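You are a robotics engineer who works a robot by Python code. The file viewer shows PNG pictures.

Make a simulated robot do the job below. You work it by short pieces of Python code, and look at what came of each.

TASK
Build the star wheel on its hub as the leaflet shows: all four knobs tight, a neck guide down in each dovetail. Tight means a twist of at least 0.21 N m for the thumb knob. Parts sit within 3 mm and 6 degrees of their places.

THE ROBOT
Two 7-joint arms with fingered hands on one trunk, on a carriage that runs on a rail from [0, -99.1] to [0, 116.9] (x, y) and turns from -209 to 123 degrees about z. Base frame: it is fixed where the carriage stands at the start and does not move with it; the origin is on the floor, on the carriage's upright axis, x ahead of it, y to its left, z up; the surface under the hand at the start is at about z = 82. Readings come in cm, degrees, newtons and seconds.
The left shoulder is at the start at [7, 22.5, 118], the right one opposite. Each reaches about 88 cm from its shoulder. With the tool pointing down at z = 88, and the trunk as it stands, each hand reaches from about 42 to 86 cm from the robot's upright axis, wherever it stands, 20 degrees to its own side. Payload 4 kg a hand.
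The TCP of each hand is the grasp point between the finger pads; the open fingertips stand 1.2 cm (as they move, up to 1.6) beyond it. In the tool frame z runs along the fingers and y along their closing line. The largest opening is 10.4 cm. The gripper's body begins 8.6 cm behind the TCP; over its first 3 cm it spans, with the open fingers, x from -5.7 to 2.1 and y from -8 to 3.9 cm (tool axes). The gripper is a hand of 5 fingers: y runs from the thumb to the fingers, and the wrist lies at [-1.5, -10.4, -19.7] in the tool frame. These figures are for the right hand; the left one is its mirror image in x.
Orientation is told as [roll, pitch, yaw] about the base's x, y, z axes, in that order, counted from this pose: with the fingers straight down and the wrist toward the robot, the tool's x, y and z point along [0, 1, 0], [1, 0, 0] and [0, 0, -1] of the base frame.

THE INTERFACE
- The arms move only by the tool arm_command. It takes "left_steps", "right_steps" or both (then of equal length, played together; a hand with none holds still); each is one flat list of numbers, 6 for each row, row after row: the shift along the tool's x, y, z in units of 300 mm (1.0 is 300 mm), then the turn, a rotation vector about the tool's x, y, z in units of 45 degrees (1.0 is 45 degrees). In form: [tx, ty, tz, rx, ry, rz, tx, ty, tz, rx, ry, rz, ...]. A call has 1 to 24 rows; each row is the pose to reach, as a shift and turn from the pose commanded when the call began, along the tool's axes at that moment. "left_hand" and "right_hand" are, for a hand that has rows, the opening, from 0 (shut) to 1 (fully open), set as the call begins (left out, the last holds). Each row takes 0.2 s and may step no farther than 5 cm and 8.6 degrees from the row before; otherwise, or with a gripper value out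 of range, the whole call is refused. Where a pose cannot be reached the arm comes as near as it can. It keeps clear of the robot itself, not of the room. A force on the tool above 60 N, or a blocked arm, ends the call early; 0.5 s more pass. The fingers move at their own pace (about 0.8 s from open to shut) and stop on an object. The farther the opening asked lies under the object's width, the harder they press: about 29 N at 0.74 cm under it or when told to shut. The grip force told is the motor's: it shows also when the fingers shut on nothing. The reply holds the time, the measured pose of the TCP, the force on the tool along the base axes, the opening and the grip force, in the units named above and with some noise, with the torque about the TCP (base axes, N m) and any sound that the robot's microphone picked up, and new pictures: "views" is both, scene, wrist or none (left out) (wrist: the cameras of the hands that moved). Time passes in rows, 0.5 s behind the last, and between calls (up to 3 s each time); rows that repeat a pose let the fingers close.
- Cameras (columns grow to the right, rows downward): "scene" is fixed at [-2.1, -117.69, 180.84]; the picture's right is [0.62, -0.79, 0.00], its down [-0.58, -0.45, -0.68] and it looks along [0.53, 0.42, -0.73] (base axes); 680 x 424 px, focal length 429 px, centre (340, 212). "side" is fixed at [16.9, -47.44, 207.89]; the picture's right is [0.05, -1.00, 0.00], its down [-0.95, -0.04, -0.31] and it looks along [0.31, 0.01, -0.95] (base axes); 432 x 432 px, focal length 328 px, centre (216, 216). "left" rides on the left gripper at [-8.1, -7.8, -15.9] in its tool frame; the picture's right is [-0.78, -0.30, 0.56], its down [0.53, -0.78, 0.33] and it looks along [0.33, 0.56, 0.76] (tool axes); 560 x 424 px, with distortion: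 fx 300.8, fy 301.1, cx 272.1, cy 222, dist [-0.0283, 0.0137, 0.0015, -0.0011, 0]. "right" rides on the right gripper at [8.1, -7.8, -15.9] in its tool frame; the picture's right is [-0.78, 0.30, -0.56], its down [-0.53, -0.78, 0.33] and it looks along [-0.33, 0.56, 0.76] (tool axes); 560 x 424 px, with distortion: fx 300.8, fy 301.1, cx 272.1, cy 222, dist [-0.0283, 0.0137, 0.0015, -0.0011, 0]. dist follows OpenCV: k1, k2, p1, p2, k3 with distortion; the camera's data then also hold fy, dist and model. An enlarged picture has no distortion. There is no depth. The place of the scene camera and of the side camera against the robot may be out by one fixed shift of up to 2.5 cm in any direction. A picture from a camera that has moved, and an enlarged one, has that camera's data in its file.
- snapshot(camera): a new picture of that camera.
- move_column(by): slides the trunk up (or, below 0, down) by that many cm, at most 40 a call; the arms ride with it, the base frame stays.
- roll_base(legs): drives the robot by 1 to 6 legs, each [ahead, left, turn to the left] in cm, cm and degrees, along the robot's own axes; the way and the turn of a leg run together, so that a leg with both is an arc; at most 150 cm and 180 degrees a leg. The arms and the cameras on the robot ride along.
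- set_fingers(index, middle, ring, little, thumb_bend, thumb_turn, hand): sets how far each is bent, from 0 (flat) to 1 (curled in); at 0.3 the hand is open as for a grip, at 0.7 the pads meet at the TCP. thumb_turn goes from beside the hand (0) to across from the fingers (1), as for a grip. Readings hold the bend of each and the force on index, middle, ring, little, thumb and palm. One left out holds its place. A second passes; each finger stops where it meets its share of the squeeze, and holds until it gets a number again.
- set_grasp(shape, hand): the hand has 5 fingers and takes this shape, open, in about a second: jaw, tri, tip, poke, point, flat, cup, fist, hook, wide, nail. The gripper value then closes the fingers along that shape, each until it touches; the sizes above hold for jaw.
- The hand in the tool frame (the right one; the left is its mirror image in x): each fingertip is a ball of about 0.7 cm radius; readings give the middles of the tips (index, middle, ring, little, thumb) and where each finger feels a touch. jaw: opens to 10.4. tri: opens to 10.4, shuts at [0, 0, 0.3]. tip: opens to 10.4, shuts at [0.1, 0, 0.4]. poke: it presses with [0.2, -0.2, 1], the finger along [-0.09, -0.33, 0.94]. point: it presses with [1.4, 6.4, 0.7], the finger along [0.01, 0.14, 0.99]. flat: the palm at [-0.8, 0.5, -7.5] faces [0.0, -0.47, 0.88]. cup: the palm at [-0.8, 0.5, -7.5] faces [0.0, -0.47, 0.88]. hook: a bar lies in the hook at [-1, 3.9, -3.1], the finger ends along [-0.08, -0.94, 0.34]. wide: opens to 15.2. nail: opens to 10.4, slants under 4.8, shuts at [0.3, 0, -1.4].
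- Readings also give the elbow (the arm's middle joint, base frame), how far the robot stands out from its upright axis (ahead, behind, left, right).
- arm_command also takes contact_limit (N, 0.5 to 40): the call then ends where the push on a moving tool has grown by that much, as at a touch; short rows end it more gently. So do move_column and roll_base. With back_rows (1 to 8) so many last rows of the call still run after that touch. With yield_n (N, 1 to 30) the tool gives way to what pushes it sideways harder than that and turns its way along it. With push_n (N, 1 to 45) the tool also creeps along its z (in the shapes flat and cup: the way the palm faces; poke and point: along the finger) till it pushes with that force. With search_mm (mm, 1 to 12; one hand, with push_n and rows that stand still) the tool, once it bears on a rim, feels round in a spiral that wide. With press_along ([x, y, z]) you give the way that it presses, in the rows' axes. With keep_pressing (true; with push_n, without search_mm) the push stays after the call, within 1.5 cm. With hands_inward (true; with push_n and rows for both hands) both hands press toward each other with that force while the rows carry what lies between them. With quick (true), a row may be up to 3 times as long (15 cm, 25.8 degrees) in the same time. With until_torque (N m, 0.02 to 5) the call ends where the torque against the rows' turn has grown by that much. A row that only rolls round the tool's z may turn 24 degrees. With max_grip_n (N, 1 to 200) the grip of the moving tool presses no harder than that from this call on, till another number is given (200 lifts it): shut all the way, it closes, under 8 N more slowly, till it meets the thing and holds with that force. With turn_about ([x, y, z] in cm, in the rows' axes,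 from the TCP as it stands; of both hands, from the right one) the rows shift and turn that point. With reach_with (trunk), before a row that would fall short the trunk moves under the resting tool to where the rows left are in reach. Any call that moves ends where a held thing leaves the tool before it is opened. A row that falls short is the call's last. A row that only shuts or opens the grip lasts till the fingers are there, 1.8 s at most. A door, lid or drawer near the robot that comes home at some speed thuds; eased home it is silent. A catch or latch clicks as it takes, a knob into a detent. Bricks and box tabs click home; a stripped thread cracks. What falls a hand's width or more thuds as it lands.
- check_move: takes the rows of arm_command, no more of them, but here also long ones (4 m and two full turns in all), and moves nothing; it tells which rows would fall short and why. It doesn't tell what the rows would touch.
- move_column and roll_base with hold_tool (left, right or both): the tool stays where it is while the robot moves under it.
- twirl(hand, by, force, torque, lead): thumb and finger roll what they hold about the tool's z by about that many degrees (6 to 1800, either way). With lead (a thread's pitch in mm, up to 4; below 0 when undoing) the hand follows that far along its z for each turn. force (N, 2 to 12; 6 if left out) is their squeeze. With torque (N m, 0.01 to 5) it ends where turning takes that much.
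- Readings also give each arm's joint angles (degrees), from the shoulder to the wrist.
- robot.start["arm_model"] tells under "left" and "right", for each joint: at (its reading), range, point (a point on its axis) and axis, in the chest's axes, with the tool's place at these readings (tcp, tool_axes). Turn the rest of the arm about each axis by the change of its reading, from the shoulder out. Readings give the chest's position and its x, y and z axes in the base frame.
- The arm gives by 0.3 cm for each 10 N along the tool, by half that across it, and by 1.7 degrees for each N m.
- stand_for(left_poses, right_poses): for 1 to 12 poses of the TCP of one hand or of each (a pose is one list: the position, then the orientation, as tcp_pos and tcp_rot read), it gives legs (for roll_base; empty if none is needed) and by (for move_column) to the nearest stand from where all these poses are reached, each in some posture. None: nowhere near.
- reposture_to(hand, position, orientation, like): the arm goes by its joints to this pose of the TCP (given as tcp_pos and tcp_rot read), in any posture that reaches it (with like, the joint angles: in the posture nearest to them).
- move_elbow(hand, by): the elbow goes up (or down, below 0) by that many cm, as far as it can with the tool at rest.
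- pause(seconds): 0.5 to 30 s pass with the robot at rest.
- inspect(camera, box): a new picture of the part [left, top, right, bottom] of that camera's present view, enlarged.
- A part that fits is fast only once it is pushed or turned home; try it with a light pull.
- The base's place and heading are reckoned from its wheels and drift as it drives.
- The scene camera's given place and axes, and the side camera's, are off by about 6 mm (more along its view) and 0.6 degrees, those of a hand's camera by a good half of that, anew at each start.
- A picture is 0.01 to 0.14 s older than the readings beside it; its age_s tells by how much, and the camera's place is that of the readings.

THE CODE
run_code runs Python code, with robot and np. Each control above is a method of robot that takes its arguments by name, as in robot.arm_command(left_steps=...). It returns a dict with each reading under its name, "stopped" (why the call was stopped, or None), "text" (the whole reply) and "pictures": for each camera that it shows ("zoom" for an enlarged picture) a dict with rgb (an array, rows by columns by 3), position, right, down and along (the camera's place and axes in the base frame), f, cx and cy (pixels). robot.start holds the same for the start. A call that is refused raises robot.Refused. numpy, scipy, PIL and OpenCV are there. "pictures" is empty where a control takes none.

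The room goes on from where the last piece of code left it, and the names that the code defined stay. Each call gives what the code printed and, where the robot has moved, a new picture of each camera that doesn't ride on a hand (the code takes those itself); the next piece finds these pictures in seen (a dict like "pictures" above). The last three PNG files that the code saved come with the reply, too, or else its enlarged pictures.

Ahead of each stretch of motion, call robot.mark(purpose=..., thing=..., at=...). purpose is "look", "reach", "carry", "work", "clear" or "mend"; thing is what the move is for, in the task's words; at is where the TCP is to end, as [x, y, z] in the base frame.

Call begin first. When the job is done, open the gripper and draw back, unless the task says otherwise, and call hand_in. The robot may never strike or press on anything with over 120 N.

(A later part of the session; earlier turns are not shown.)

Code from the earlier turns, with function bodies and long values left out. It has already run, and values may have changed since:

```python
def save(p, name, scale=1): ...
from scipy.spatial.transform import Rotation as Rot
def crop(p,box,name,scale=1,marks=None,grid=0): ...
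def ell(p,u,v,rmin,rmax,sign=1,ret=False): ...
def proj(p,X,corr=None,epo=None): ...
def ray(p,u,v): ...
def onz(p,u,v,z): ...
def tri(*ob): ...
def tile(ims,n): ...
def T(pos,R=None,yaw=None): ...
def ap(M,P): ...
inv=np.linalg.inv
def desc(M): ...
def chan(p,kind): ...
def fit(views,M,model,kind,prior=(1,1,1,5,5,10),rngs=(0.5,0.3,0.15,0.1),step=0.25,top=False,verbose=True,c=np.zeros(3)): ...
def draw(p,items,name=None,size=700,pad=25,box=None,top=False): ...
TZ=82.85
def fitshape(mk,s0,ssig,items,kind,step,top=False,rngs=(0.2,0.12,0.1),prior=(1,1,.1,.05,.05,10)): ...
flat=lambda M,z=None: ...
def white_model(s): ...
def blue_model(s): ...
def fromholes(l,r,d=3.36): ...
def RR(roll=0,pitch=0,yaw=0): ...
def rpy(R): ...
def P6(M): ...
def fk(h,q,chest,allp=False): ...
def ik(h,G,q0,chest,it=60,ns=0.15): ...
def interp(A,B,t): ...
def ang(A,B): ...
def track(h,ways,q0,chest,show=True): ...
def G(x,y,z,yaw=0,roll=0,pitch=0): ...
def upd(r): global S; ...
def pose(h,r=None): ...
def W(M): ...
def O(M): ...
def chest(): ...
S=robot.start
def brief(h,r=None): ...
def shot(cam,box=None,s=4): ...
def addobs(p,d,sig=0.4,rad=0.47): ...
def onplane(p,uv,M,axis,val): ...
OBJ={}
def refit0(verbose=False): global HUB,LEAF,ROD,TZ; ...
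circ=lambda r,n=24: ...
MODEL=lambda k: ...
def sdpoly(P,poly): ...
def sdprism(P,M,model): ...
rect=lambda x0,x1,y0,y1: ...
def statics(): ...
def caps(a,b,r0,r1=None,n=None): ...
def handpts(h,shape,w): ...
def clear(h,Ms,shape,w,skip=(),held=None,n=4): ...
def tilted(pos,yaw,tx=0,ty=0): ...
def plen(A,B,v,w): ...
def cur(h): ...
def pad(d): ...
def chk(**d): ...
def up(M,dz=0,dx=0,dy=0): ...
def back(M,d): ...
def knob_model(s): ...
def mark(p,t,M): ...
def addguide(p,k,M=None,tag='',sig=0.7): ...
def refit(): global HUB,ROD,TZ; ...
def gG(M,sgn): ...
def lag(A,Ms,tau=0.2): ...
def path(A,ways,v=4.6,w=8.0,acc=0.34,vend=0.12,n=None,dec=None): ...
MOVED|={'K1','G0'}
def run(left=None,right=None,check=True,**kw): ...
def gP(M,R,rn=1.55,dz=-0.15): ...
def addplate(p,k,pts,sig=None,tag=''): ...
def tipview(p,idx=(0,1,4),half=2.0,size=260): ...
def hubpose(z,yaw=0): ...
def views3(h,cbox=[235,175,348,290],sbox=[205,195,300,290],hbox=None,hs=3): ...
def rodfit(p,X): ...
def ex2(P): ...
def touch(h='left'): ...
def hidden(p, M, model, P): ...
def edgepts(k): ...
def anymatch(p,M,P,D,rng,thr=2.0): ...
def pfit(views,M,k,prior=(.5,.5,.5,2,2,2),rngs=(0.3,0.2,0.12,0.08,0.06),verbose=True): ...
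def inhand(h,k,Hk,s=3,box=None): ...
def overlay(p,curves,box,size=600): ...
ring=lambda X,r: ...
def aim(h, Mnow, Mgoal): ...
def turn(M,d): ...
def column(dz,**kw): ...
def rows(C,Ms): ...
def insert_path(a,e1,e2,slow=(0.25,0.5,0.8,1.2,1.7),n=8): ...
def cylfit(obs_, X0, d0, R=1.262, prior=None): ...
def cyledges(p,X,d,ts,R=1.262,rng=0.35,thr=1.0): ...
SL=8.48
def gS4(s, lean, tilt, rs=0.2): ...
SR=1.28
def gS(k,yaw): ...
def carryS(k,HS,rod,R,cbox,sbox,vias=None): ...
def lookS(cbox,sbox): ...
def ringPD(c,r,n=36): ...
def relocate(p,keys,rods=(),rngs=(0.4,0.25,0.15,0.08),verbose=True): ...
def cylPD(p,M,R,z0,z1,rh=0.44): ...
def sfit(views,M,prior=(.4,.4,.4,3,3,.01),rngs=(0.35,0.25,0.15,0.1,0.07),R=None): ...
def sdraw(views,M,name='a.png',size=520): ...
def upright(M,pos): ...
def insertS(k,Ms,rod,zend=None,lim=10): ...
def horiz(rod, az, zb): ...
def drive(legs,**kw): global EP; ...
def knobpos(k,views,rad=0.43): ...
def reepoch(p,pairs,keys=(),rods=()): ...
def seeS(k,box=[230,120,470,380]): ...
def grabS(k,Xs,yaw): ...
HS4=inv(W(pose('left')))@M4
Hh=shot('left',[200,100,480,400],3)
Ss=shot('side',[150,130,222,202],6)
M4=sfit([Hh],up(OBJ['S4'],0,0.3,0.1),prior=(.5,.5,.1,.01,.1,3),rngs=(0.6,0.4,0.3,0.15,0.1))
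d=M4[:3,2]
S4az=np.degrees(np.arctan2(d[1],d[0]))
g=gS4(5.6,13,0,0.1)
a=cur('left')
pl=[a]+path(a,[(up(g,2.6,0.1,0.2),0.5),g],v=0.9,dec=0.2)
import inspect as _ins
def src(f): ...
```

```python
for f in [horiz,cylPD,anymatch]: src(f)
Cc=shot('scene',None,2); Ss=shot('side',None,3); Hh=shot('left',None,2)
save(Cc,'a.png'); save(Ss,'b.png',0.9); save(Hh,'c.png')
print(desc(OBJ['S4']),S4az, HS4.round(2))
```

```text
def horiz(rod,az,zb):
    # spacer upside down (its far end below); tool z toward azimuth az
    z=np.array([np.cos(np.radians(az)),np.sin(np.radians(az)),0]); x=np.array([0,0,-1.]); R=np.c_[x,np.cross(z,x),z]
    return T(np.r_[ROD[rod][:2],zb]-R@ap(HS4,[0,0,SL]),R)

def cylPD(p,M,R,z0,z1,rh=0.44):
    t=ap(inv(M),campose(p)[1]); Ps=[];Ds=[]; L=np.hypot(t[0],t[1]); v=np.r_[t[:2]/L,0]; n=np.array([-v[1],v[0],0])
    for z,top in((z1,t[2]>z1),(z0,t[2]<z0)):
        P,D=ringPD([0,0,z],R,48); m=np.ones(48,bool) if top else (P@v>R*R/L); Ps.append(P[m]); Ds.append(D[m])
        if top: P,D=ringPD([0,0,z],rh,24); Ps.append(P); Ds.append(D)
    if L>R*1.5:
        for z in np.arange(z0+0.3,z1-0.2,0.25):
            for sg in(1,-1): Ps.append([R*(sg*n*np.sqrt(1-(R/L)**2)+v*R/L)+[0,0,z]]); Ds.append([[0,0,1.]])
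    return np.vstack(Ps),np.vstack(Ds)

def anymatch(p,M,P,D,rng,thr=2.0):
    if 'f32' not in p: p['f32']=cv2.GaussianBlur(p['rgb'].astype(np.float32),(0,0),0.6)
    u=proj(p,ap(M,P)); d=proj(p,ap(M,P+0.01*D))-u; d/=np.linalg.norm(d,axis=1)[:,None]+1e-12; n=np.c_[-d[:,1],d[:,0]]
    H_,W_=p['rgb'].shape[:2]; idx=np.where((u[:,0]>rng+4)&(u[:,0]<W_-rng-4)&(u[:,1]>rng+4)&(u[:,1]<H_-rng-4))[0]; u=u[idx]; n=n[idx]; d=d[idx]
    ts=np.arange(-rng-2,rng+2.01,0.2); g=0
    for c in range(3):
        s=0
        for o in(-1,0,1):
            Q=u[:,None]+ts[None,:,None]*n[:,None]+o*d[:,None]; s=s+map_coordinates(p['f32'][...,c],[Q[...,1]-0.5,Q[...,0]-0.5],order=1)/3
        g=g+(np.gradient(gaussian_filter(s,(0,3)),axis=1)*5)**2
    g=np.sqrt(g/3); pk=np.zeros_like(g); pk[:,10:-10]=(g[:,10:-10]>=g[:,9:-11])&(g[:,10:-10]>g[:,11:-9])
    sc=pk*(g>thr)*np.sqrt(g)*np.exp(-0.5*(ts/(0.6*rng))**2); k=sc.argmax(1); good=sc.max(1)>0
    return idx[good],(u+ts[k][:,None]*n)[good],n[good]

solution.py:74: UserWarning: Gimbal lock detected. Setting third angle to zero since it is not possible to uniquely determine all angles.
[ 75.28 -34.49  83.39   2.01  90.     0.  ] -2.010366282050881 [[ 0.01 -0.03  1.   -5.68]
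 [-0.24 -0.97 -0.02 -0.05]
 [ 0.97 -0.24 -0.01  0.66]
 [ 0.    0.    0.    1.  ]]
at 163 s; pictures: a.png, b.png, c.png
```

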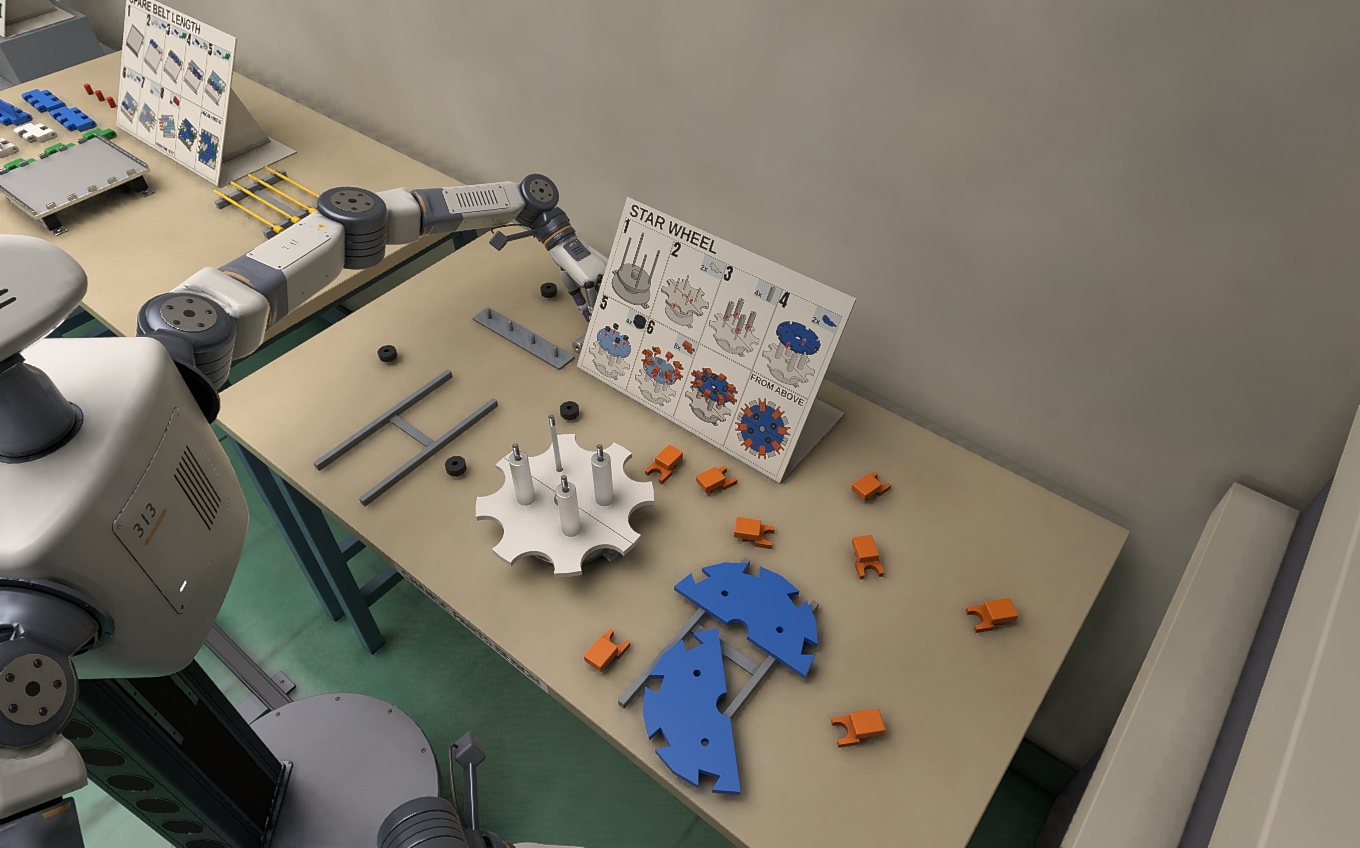

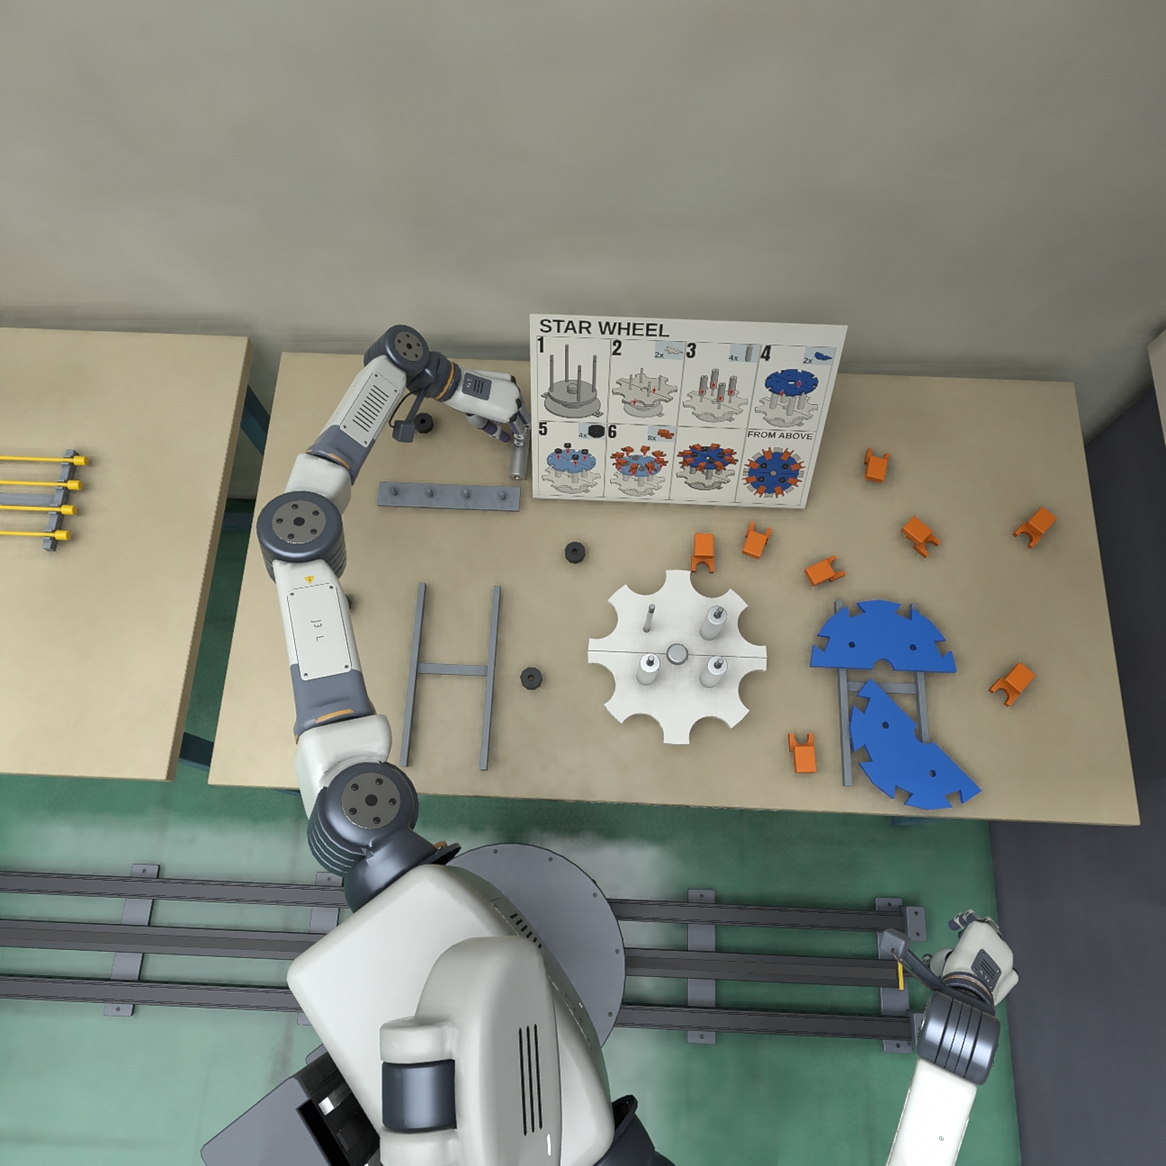

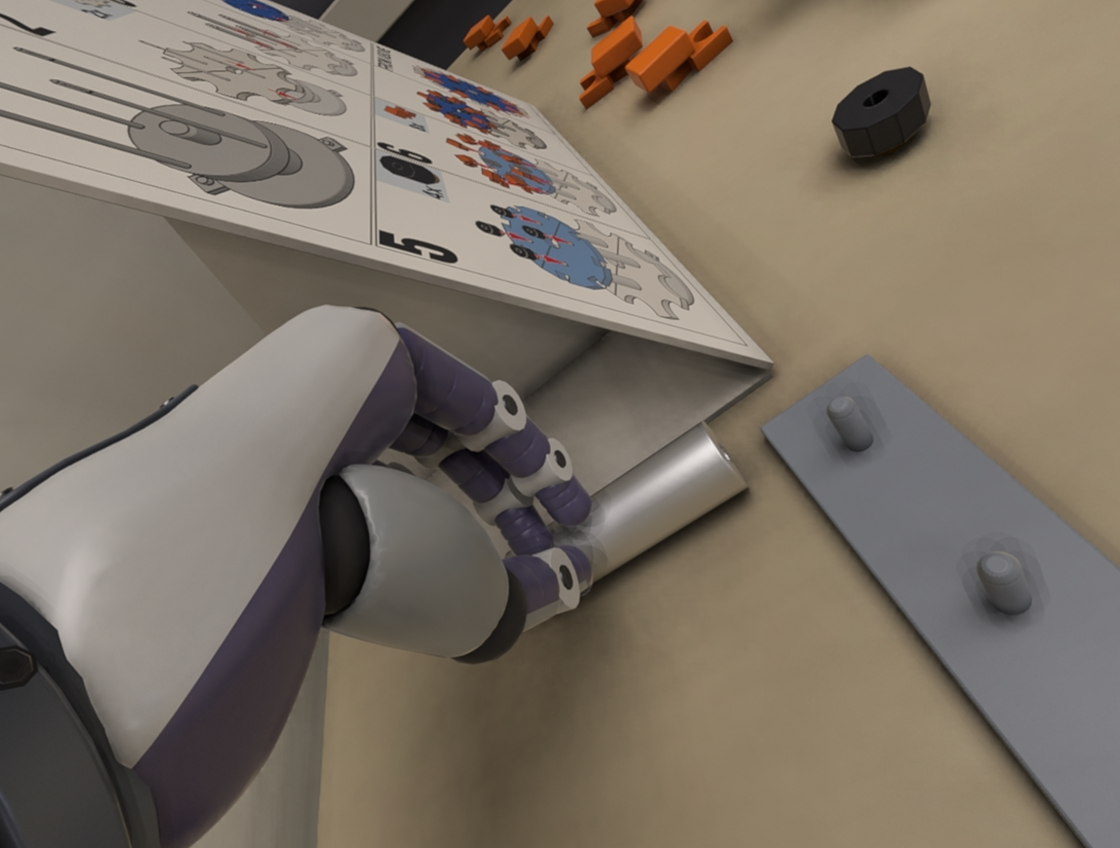

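```python
mark('mend','spacer',g)
r=run(left=pl,lw=0.35,contact_limit=3); touch()
Hh=shot('left',[180,150,420,360],4); save(Hh,'a.png')
Ss=shot('side',[160,130,220,190],6); save(Ss,'b.png',2)
M4=sfit([Hh],OBJ['S4'],prior=(.3,.3,.05,1,1,3)); print(ap(inv(W(pose('left'))),[ap(M4,[0,0,s_]) for s_ in (0,5.6,SL)]))
```

```text
left t 165.2 stop None pos [80.82, -34.41, 83.86] [0.0, -13.3, -91.9] F [0.2, 0.0, 0.2] Tq [0.02, 0.0, 0.0] w 3.66 g 0.1
   bend [0.56, 0.56, 0.95, 0.96, 0.56, 1.0] ff [0.0, 0.1, 0.1, 0.0, 0.3, 0.0] q [60.6, 72.8, -77.1, 42.7, 148.9, -67.0, -93.0] elb [52.75, -12.22, 109.59]
   tips [[-0.94, 2.52, 0.43], [0.89, 2.41, 0.38], [2.52, -0.63, -5.49], [3.67, -0.76, -6.16], [0.03, -2.6, 0.25]]
   off target [-0.15  0.16  0.03] 0.36
   >> ["left joints allow a turn about the tool's z of: [10.0, -40.0]"]
   ['left_touch: [-, -, -, -, [-0.4, -3.0, 1.19]]']
  spacer bottom [ 75.25 -34.36  83.47] top [ 83.72 -34.67  83.39] tilt [57.3 -2.1] [('le', 133, 0.11)]
[[-5.48   0.003  0.405]
 [ 0.12   0.019  0.459]
 [ 2.999  0.027  0.486]]
at 165 s; pictures: scene, side, a.png, b.png
```

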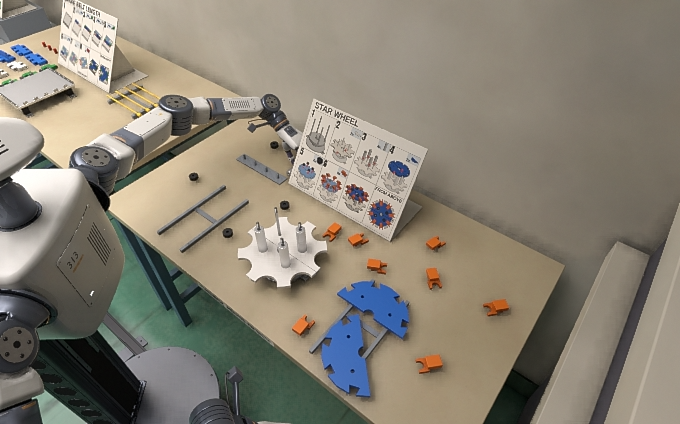

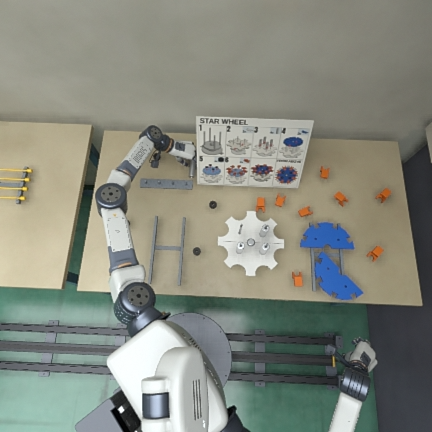

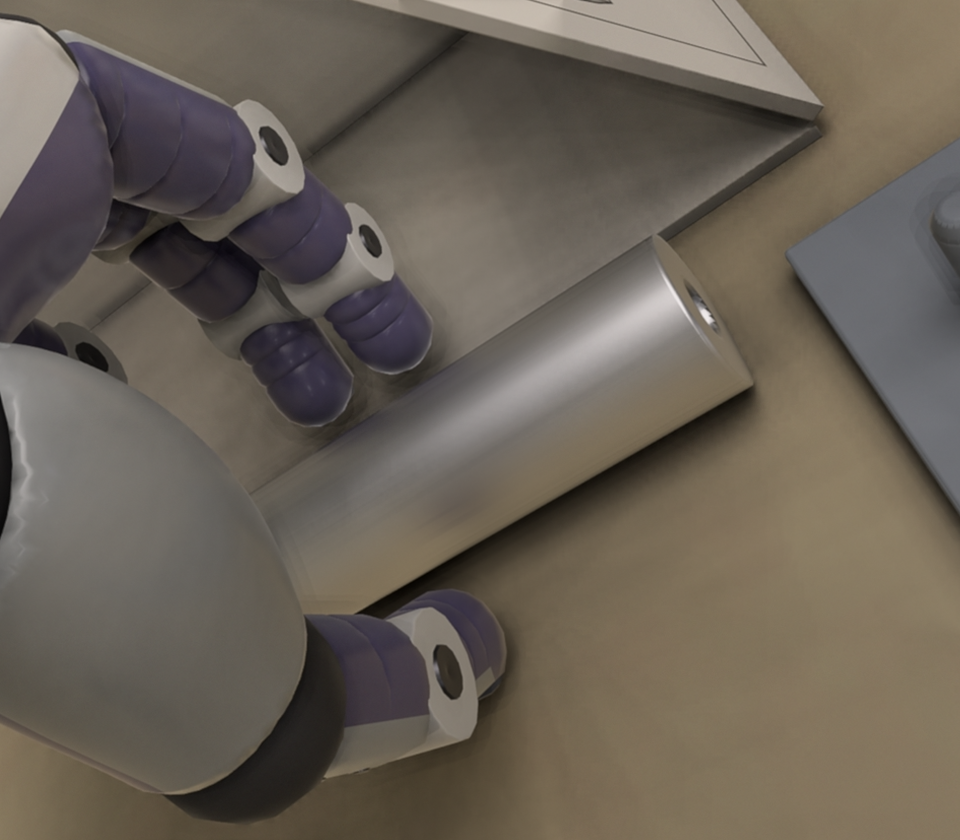

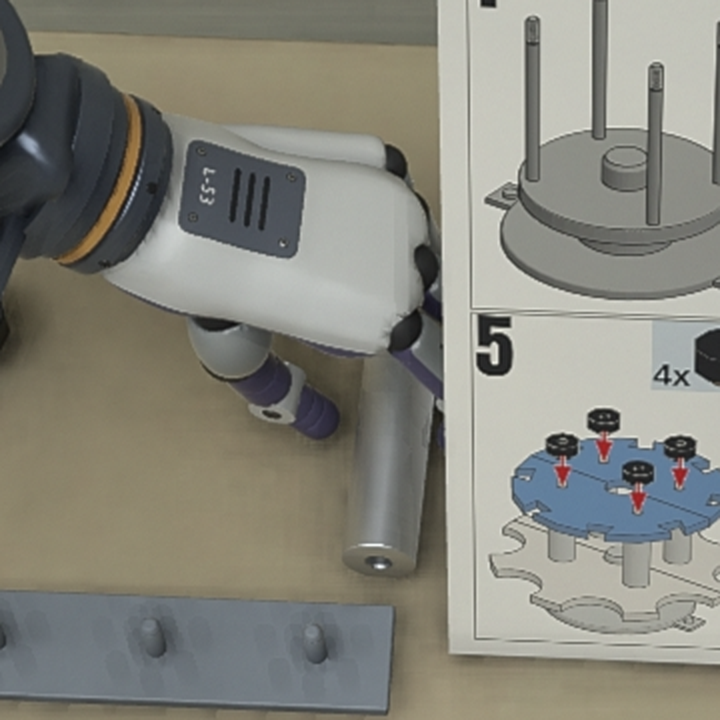

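```python
OBJ['S4']=M4
a=cur('left'); pl=path(a,[up(a,0.03,0,7.0)],v=2.0,acc=0.25,dec=0.25)
print(len(pl),clear('left',pl,'tri',2.5,skip=('S4',),n=6))
r=run(left=[a]*4,lw=0,max_grip_n=7,check=False); touch()
Hh=shot('left',[180,150,420,360],4); save(Hh,'a.png')
M4=sfit([Hh],OBJ['S4'],prior=(.3,.3,.1,1,1,3)); print(ap(inv(W(pose('left'))),[ap(M4,[0,0,s_]) for s_ in (0,5.6,SL)]))
```

```text
7 [(0.29, 'table', 0, [0.0, -2.0, 0.2]), (1.04, 'leafbase', 0, [1.0, 2.0, 0.4]), (1.39, 'leaf', 0, [-0.5, 2.3, -8.6]), (4.21, 'K3', 6, [-0.3, -2.5, -2.8]), (5.88, 'pegs', 4, [-0.7, 2.0, 0.4]), (19.33, 'rails', 0, [-8.8, -8.6, -17.3])]
left t 167.2 stop None pos [80.81, -34.45, 83.88] [0.2, -13.3, -91.9] F [1.1, 0.1, 1.6] Tq [-0.03, 0.02, -0.02] w 1.89 g 7.1
   bend [0.63, 0.63, 1.0, 1.0, 0.62, 1.0] ff [3.7, 3.5, 0.0, 0.0, 6.7, 0.0] q [60.6, 72.7, -77.1, 42.7, 148.9, -67.0, -93.0] elb [52.75, -12.22, 109.59]
   tips [[-0.79, 1.66, 0.44], [0.81, 1.63, 0.42], [2.58, -0.61, -6.48], [3.58, -0.71, -6.88], [0.08, -1.93, 0.33]]
   off target [-0.11  0.06  0.04] 0.33
   >> ["left joints allow a turn about the tool's z of: [10.0, -40.0]"]
   ['left_touch: [[-0.91, 1.16, 0.38], [0.78, 1.07, 0.36], -, -, [0.03, -1.4, 0.45]]']
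  spacer bottom [ 75.23 -34.13  83.64] top [ 83.71 -34.27  83.57] tilt [57.3 -1. ] [('le', 122, 0.12)]
[[-5.498 -0.219  0.175]
 [ 0.101 -0.31   0.22 ]
 [ 2.98  -0.357  0.243]]
at 167 s; pictures: scene, side, a.png
```

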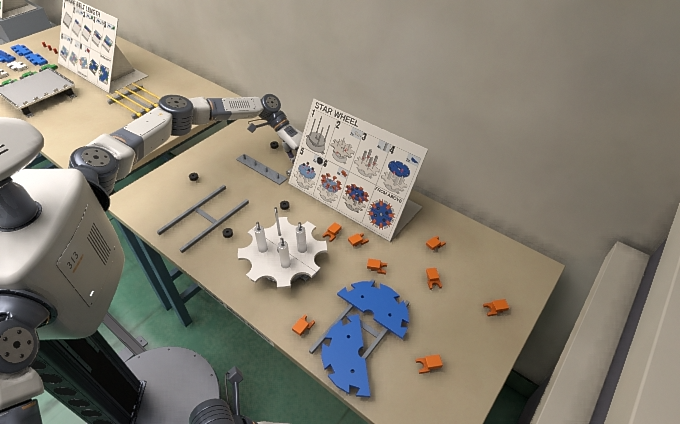

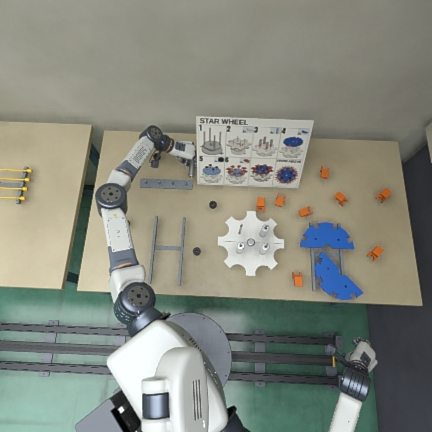

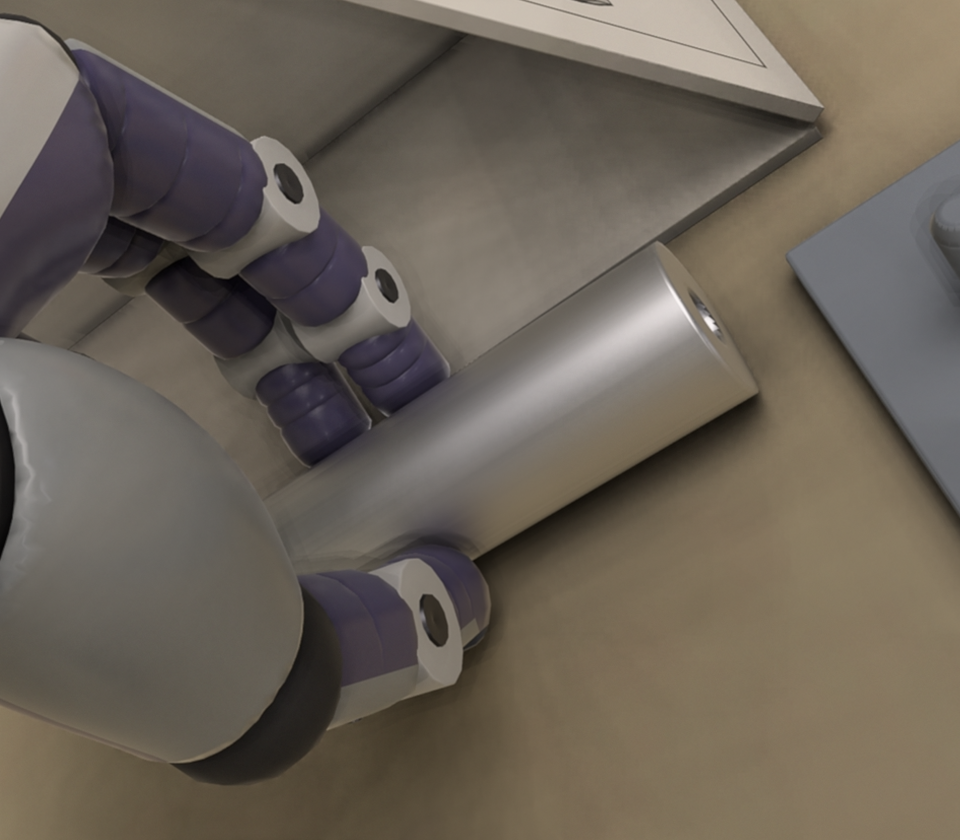

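```python
mark('mend','spacer',pl[-1])
r=run(left=pl); touch()
Hh=shot('left',[180,150,420,360],4); save(Hh,'a.png')
M4=sfit([Hh],up(M4,0,0,7),prior=(.3,.3,.1,1,1,3)); print(ap(inv(W(pose('left'))),[ap(M4,[0,0,s_]) for s_ in (0,5.6,SL)]))
```

```text
left t 169.0 stop None pos [80.78, -27.64, 83.7] [0.2, -13.4, -91.9] F [0.2, -2.1, 3.7] Tq [-0.01, 0.0, 0.01] w 1.89 g 7.0
   bend [0.62, 0.63, 1.0, 1.0, 0.62, 1.0] ff [3.9, 4.0, 0.1, 0.0, 6.5, 0.0] q [51.5, 75.5, -67.7, 37.1, 149.3, -74.3, -98.6] elb [52.29, -9.96, 109.54]
   tips [[-0.79, 1.66, 0.44], [0.81, 1.63, 0.42], [2.45, -0.56, -6.52], [3.68, -0.63, -7.04], [0.08, -1.93, 0.33]]
   off target [-0.15 -0.13 -0.17] 0.39
   >> ["left joints allow a turn about the tool's z of: [10.0, -50.0]"]
   ['left_touch: [[-0.81, 1.09, 0.41], [0.78, 1.1, 0.35], -, -, [0.05, -1.44, 0.44]]']
  spacer bottom [ 75.28 -27.34  83.31] top [ 83.76 -27.41  83.42] tilt [57.3 -0.4] [('le', 119, 0.09)]
[[-5.402 -0.239  0.325]
 [ 0.197 -0.352  0.242]
 [ 3.076 -0.411  0.2  ]]
at 169 s; pictures: scene, side, a.png
```

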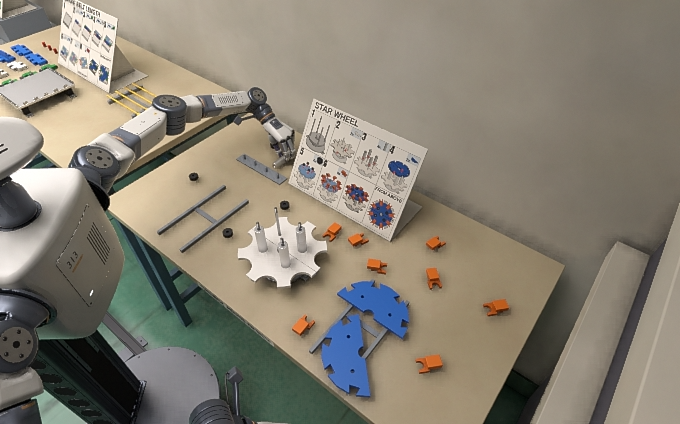

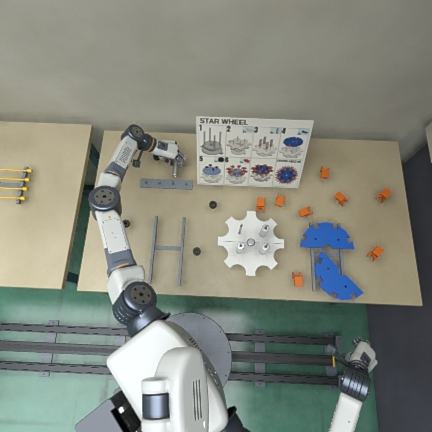

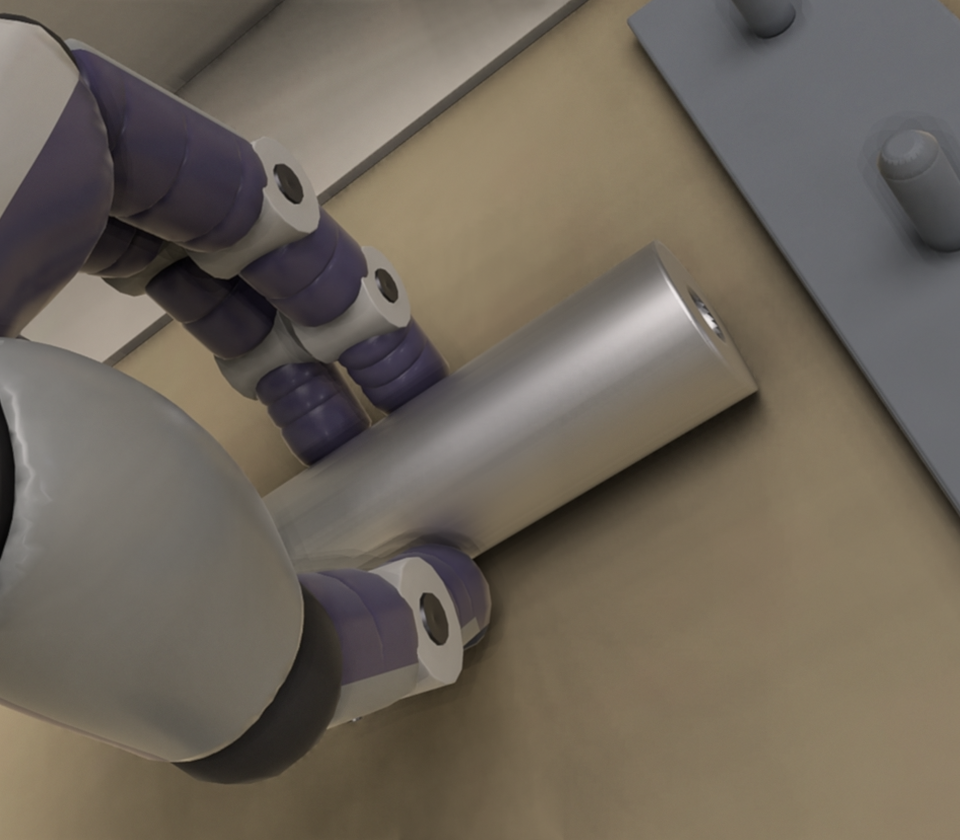

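```python
a=cur('left'); Hm=W(pose('left'))
ax0=ap(Hm,[0,-0.17,0.45]); print(ax0)
S4az=-1.2
g=T([ax0[0]-0.95+0.1,ax0[1]+0.05,83.68],RR(0,0,-90+S4az))@T([0,0.12,0])
print(desc(g))
pl=[up(a,0.1)]+path(up(a,0.1),[g],v=0.8,w=4,n=6)
OBJ['S4']=T([75.28,ax0[1]+0.1,83.39],M4[:3,:3])
print(len(pl),clear('left',pl,'tri',3.4,n=6))
mark('mend','spacer',g)
r=run(left=pl,lw=0.34); touch()
Hh=shot('left',[180,150,420,360],4); save(Hh,'a.png')
M4=sfit([Hh],OBJ['S4'],prior=(.3,.3,.05,1,1,3)); print(ap(inv(W(pose('left'))),[ap(M4,[0,0,s_]) for s_ in (0,4.5,SL)]))
```

```text
[ 80.68  -27.603  83.223]
[ 79.83 -27.67  83.68 180.     0.    -1.2 ]
7 [(0.24, 'S4', 6, [0.0, -2.4, 0.2]), (0.32, 'table', 0, [0.0, -2.4, 0.2]), (3.99, 'K3', 0, [-0.3, -2.8, -2.8]), (4.8, 'pegs', 6, [-0.7, 2.4, 0.4]), (5.4, 'leaf', 6, [-0.5, 2.3, -8.6]), (6.29, 'leafbase', 6, [1.0, 2.4, 0.4])]
left t 170.9 stop None pos [80.04, -27.64, 83.66] [0.0, 0.0, -91.3] F [0.0, -0.7, 0.1] Tq [0.03, -0.01, 0.0] w 3.38 g 0.0
   bend [0.55, 0.57, 0.95, 0.96, 0.57, 1.0] ff [0.0, 0.1, 0.1, 0.0, 0.0, 0.0] q [56.8, 78.9, -71.1, 49.6, 132.6, -67.8, -84.6] elb [51.71, -8.88, 111.21]
   tips [[-0.86, 2.54, 0.45], [0.76, 2.4, 0.36], [2.5, -0.68, -5.51], [3.56, -0.77, -6.26], [-0.13, -2.54, 0.25]]
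   off target [ 0.11  0.01 -0.02] 0.01
   >> ["left joints allow a turn about the tool's z of: [30.0, -50.0]"]
   []
  spacer bottom [ 75.25 -27.41  83.5 ] top [ 83.73 -27.47  83.5 ] tilt [57.3 -0.4] [('le', 122, 0.06)]
[[-4.687 -0.154  0.161]
 [-0.187 -0.221  0.162]
 [ 3.792 -0.28   0.162]]
at 171 s; pictures: scene, side, a.png
```

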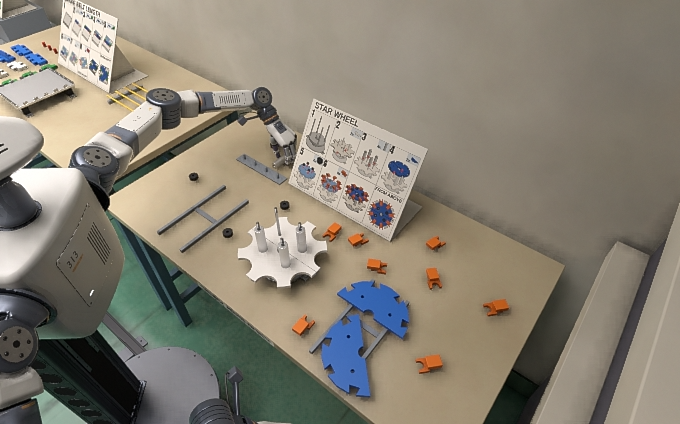

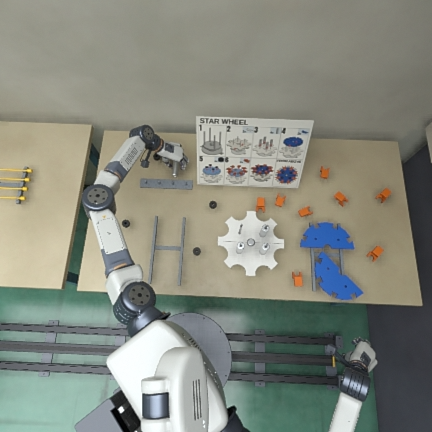

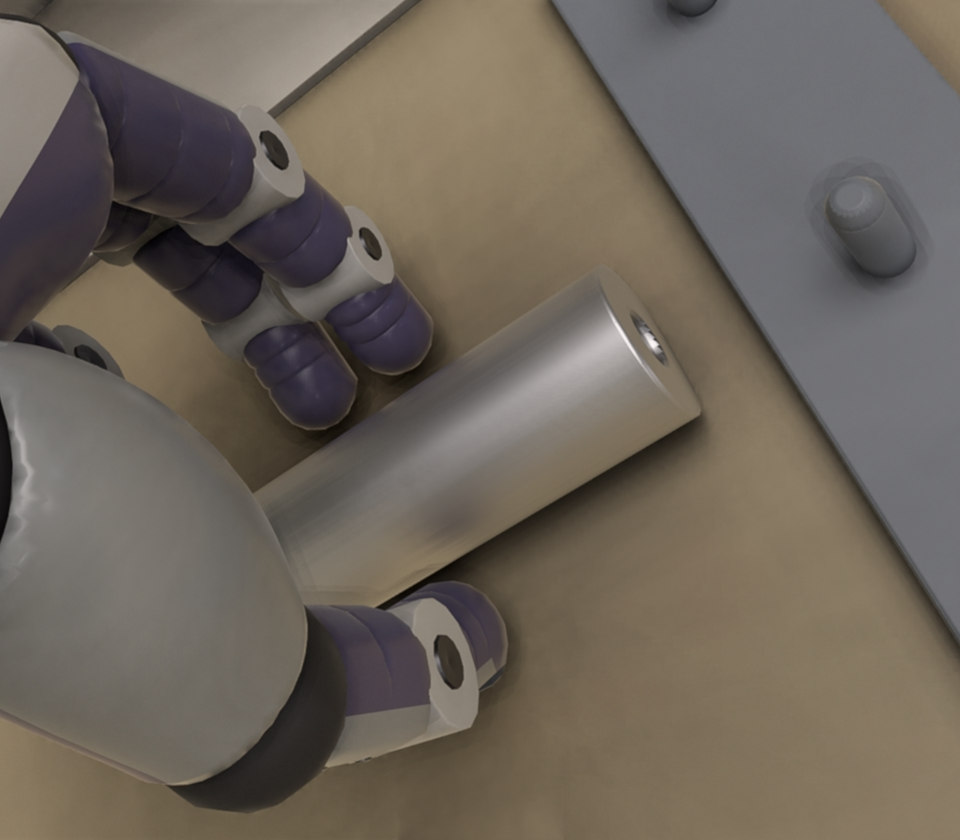

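```python
a=up(cur('left'),-0.25,-0.1,0)
r=run(left=[a]*2,check=False,quiet=True); print(r['left_tcp_pos'],r['left_contact_force'],r['left_finger forces'])
r=run(left=[a]*3,lw=0,max_grip_n=12,check=False); touch()
Hh=shot('left',[180,150,420,360],4); save(Hh,'a.png')
M4=sfit([Hh],up(M4,-0.1),prior=(.3,.3,.1,1,1,3)); print(ap(inv(W(pose('left'))),[ap(M4,[0,0,s_]) for s_ in (0,4.5,SL)]))
```

```text
>> ["left joints allow a turn about the tool's z of: [30.0, -40.0]"]
[79.86, -27.5, 83.34] [0.3, -0.2, 0.4] [0.1, 0.1, 0.0, 0.0, 0.1, 0.0]
left t 173.1 stop None pos [79.84, -27.73, 83.29] [0.0, 0.0, -91.4] F [0.6, -0.6, 0.1] Tq [-0.01, -0.02, -0.03] w 1.91 g 12.7
   bend [0.63, 0.63, 1.0, 1.0, 0.61, 1.0] ff [5.8, 5.4, 0.1, 0.1, 11.0, 0.0] q [56.4, 78.9, -71.1, 49.9, 132.8, -67.4, -84.7] elb [51.73, -8.97, 111.16]
   tips [[-0.83, 1.47, 0.47], [0.89, 1.57, 0.49], [2.46, -0.68, -6.16], [3.62, -0.8, -6.78], [0.05, -1.83, 0.35]]
   off target [-0.03 -0.09 -0.13] 0.11
   >> ["left joints allow a turn about the tool's z of: [30.0, -40.0]"]
   ['left_touch: [[-0.84, 1.15, 0.31], [0.93, 1.09, 0.4], -, -, [0.05, -1.29, 0.28]]']
  spacer bottom [ 75.23 -27.49  83.52] top [ 83.71 -27.77  83.49] tilt [57.3 -1.9] [('le', 114, 0.06)]
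[[-4.508 -0.164 -0.228]
 [-0.009 -0.117 -0.214]
 [ 3.971 -0.076 -0.203]]
at 173 s; pictures: scene, side, a.png
```

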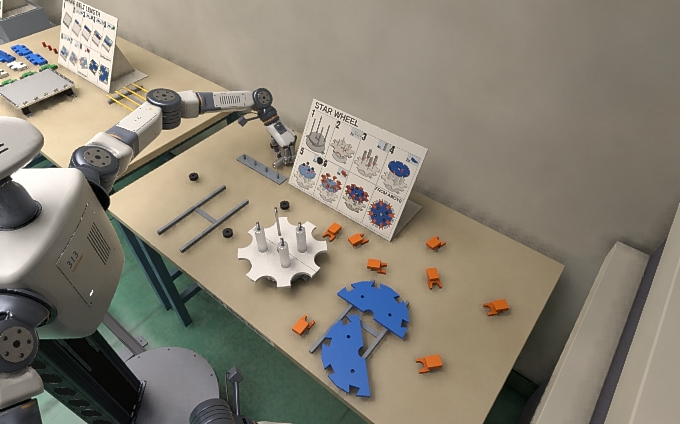

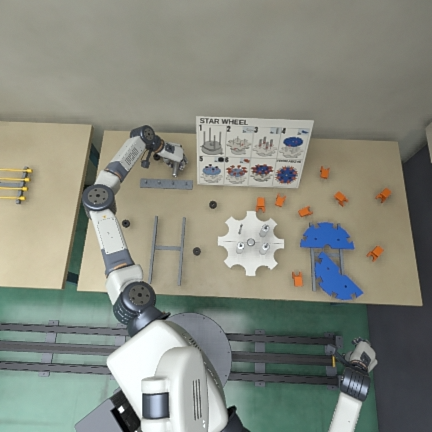

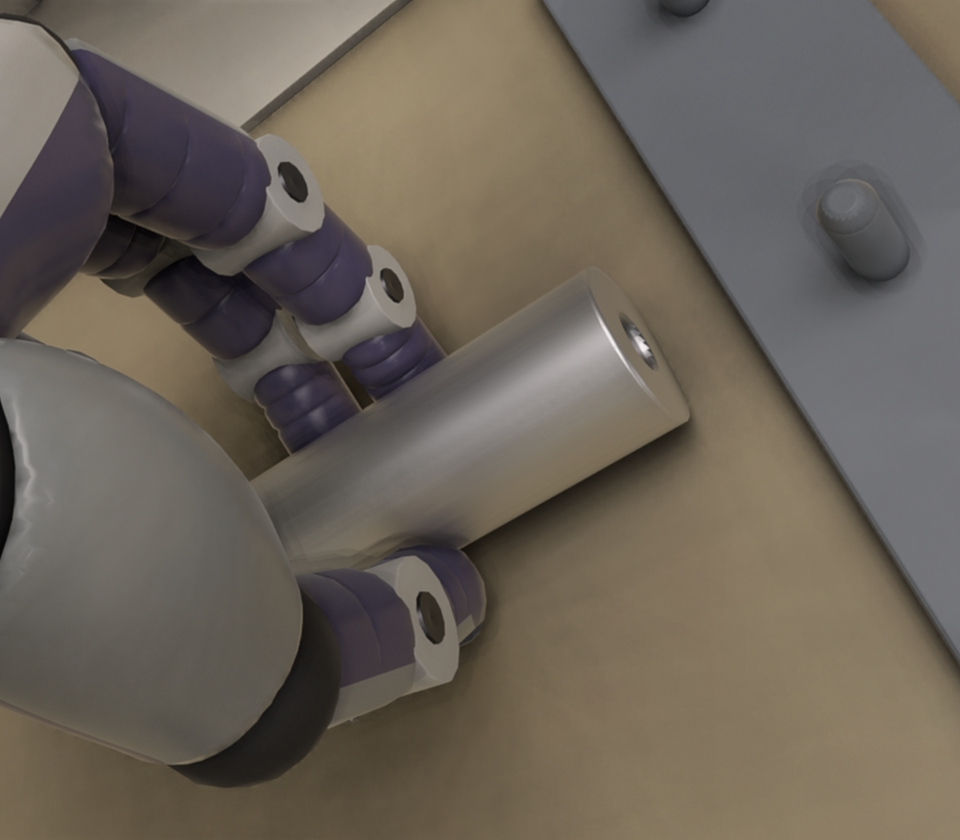

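```python
a=cur('left'); MOVED.add('S4')
mark('carry','spacer',G(ROD['FL'][0],ROD['FL'][1],95))
r=run(left=[up(a,z_) for z_ in (0.4,1.1,2.0,2.7,3.0)]); touch()
Hh=shot('left',[180,150,420,360],4); save(Hh,'a.png')
M4=sfit([Hh],up(M4,3),prior=(.3,.3,.3,2,2,3)); print(ap(inv(W(pose('left'))),[ap(M4,[0,0,s_]) for s_ in (0,4.5,SL)]))
HS4=inv(W(pose('left')))@M4
```

```text
left t 174.5 stop None pos [79.89, -27.87, 86.43] [0.0, 0.1, -91.4] F [0.1, -0.5, -0.4] Tq [0.01, 0.01, 0.0] w 1.86 g 12.7
   bend [0.64, 0.64, 1.0, 1.0, 0.61, 1.0] ff [6.2, 5.1, 0.0, 0.0, 11.4, 0.1] q [59.1, 80.8, -69.6, 52.4, 129.7, -69.8, -81.2] elb [51.55, -8.05, 112.16]
   tips [[-0.83, 1.47, 0.47], [0.89, 1.57, 0.49], [2.49, -0.43, -6.55], [3.72, -0.49, -7.07], [-0.02, -1.98, 0.29]]
   off target [ 0.03 -0.2   0.05] 0.12
   >> ["left joints allow a turn about the tool's z of: [30.0, -220.0]"]
   ['left_touch: [[-0.84, 1.16, 0.39], [0.94, 1.18, 0.4], -, -, [0.02, -1.23, 0.26]]']
  spacer bottom [ 75.16 -27.3   86.63] top [ 83.63 -27.58  86.56] tilt [57.3 -1.9] [('le', 116, 0.05)]
[[-4.644 -0.49  -0.195]
 [-0.144 -0.445 -0.161]
 [ 3.835 -0.406 -0.131]]
at 174 s; pictures: scene, side, a.png
```

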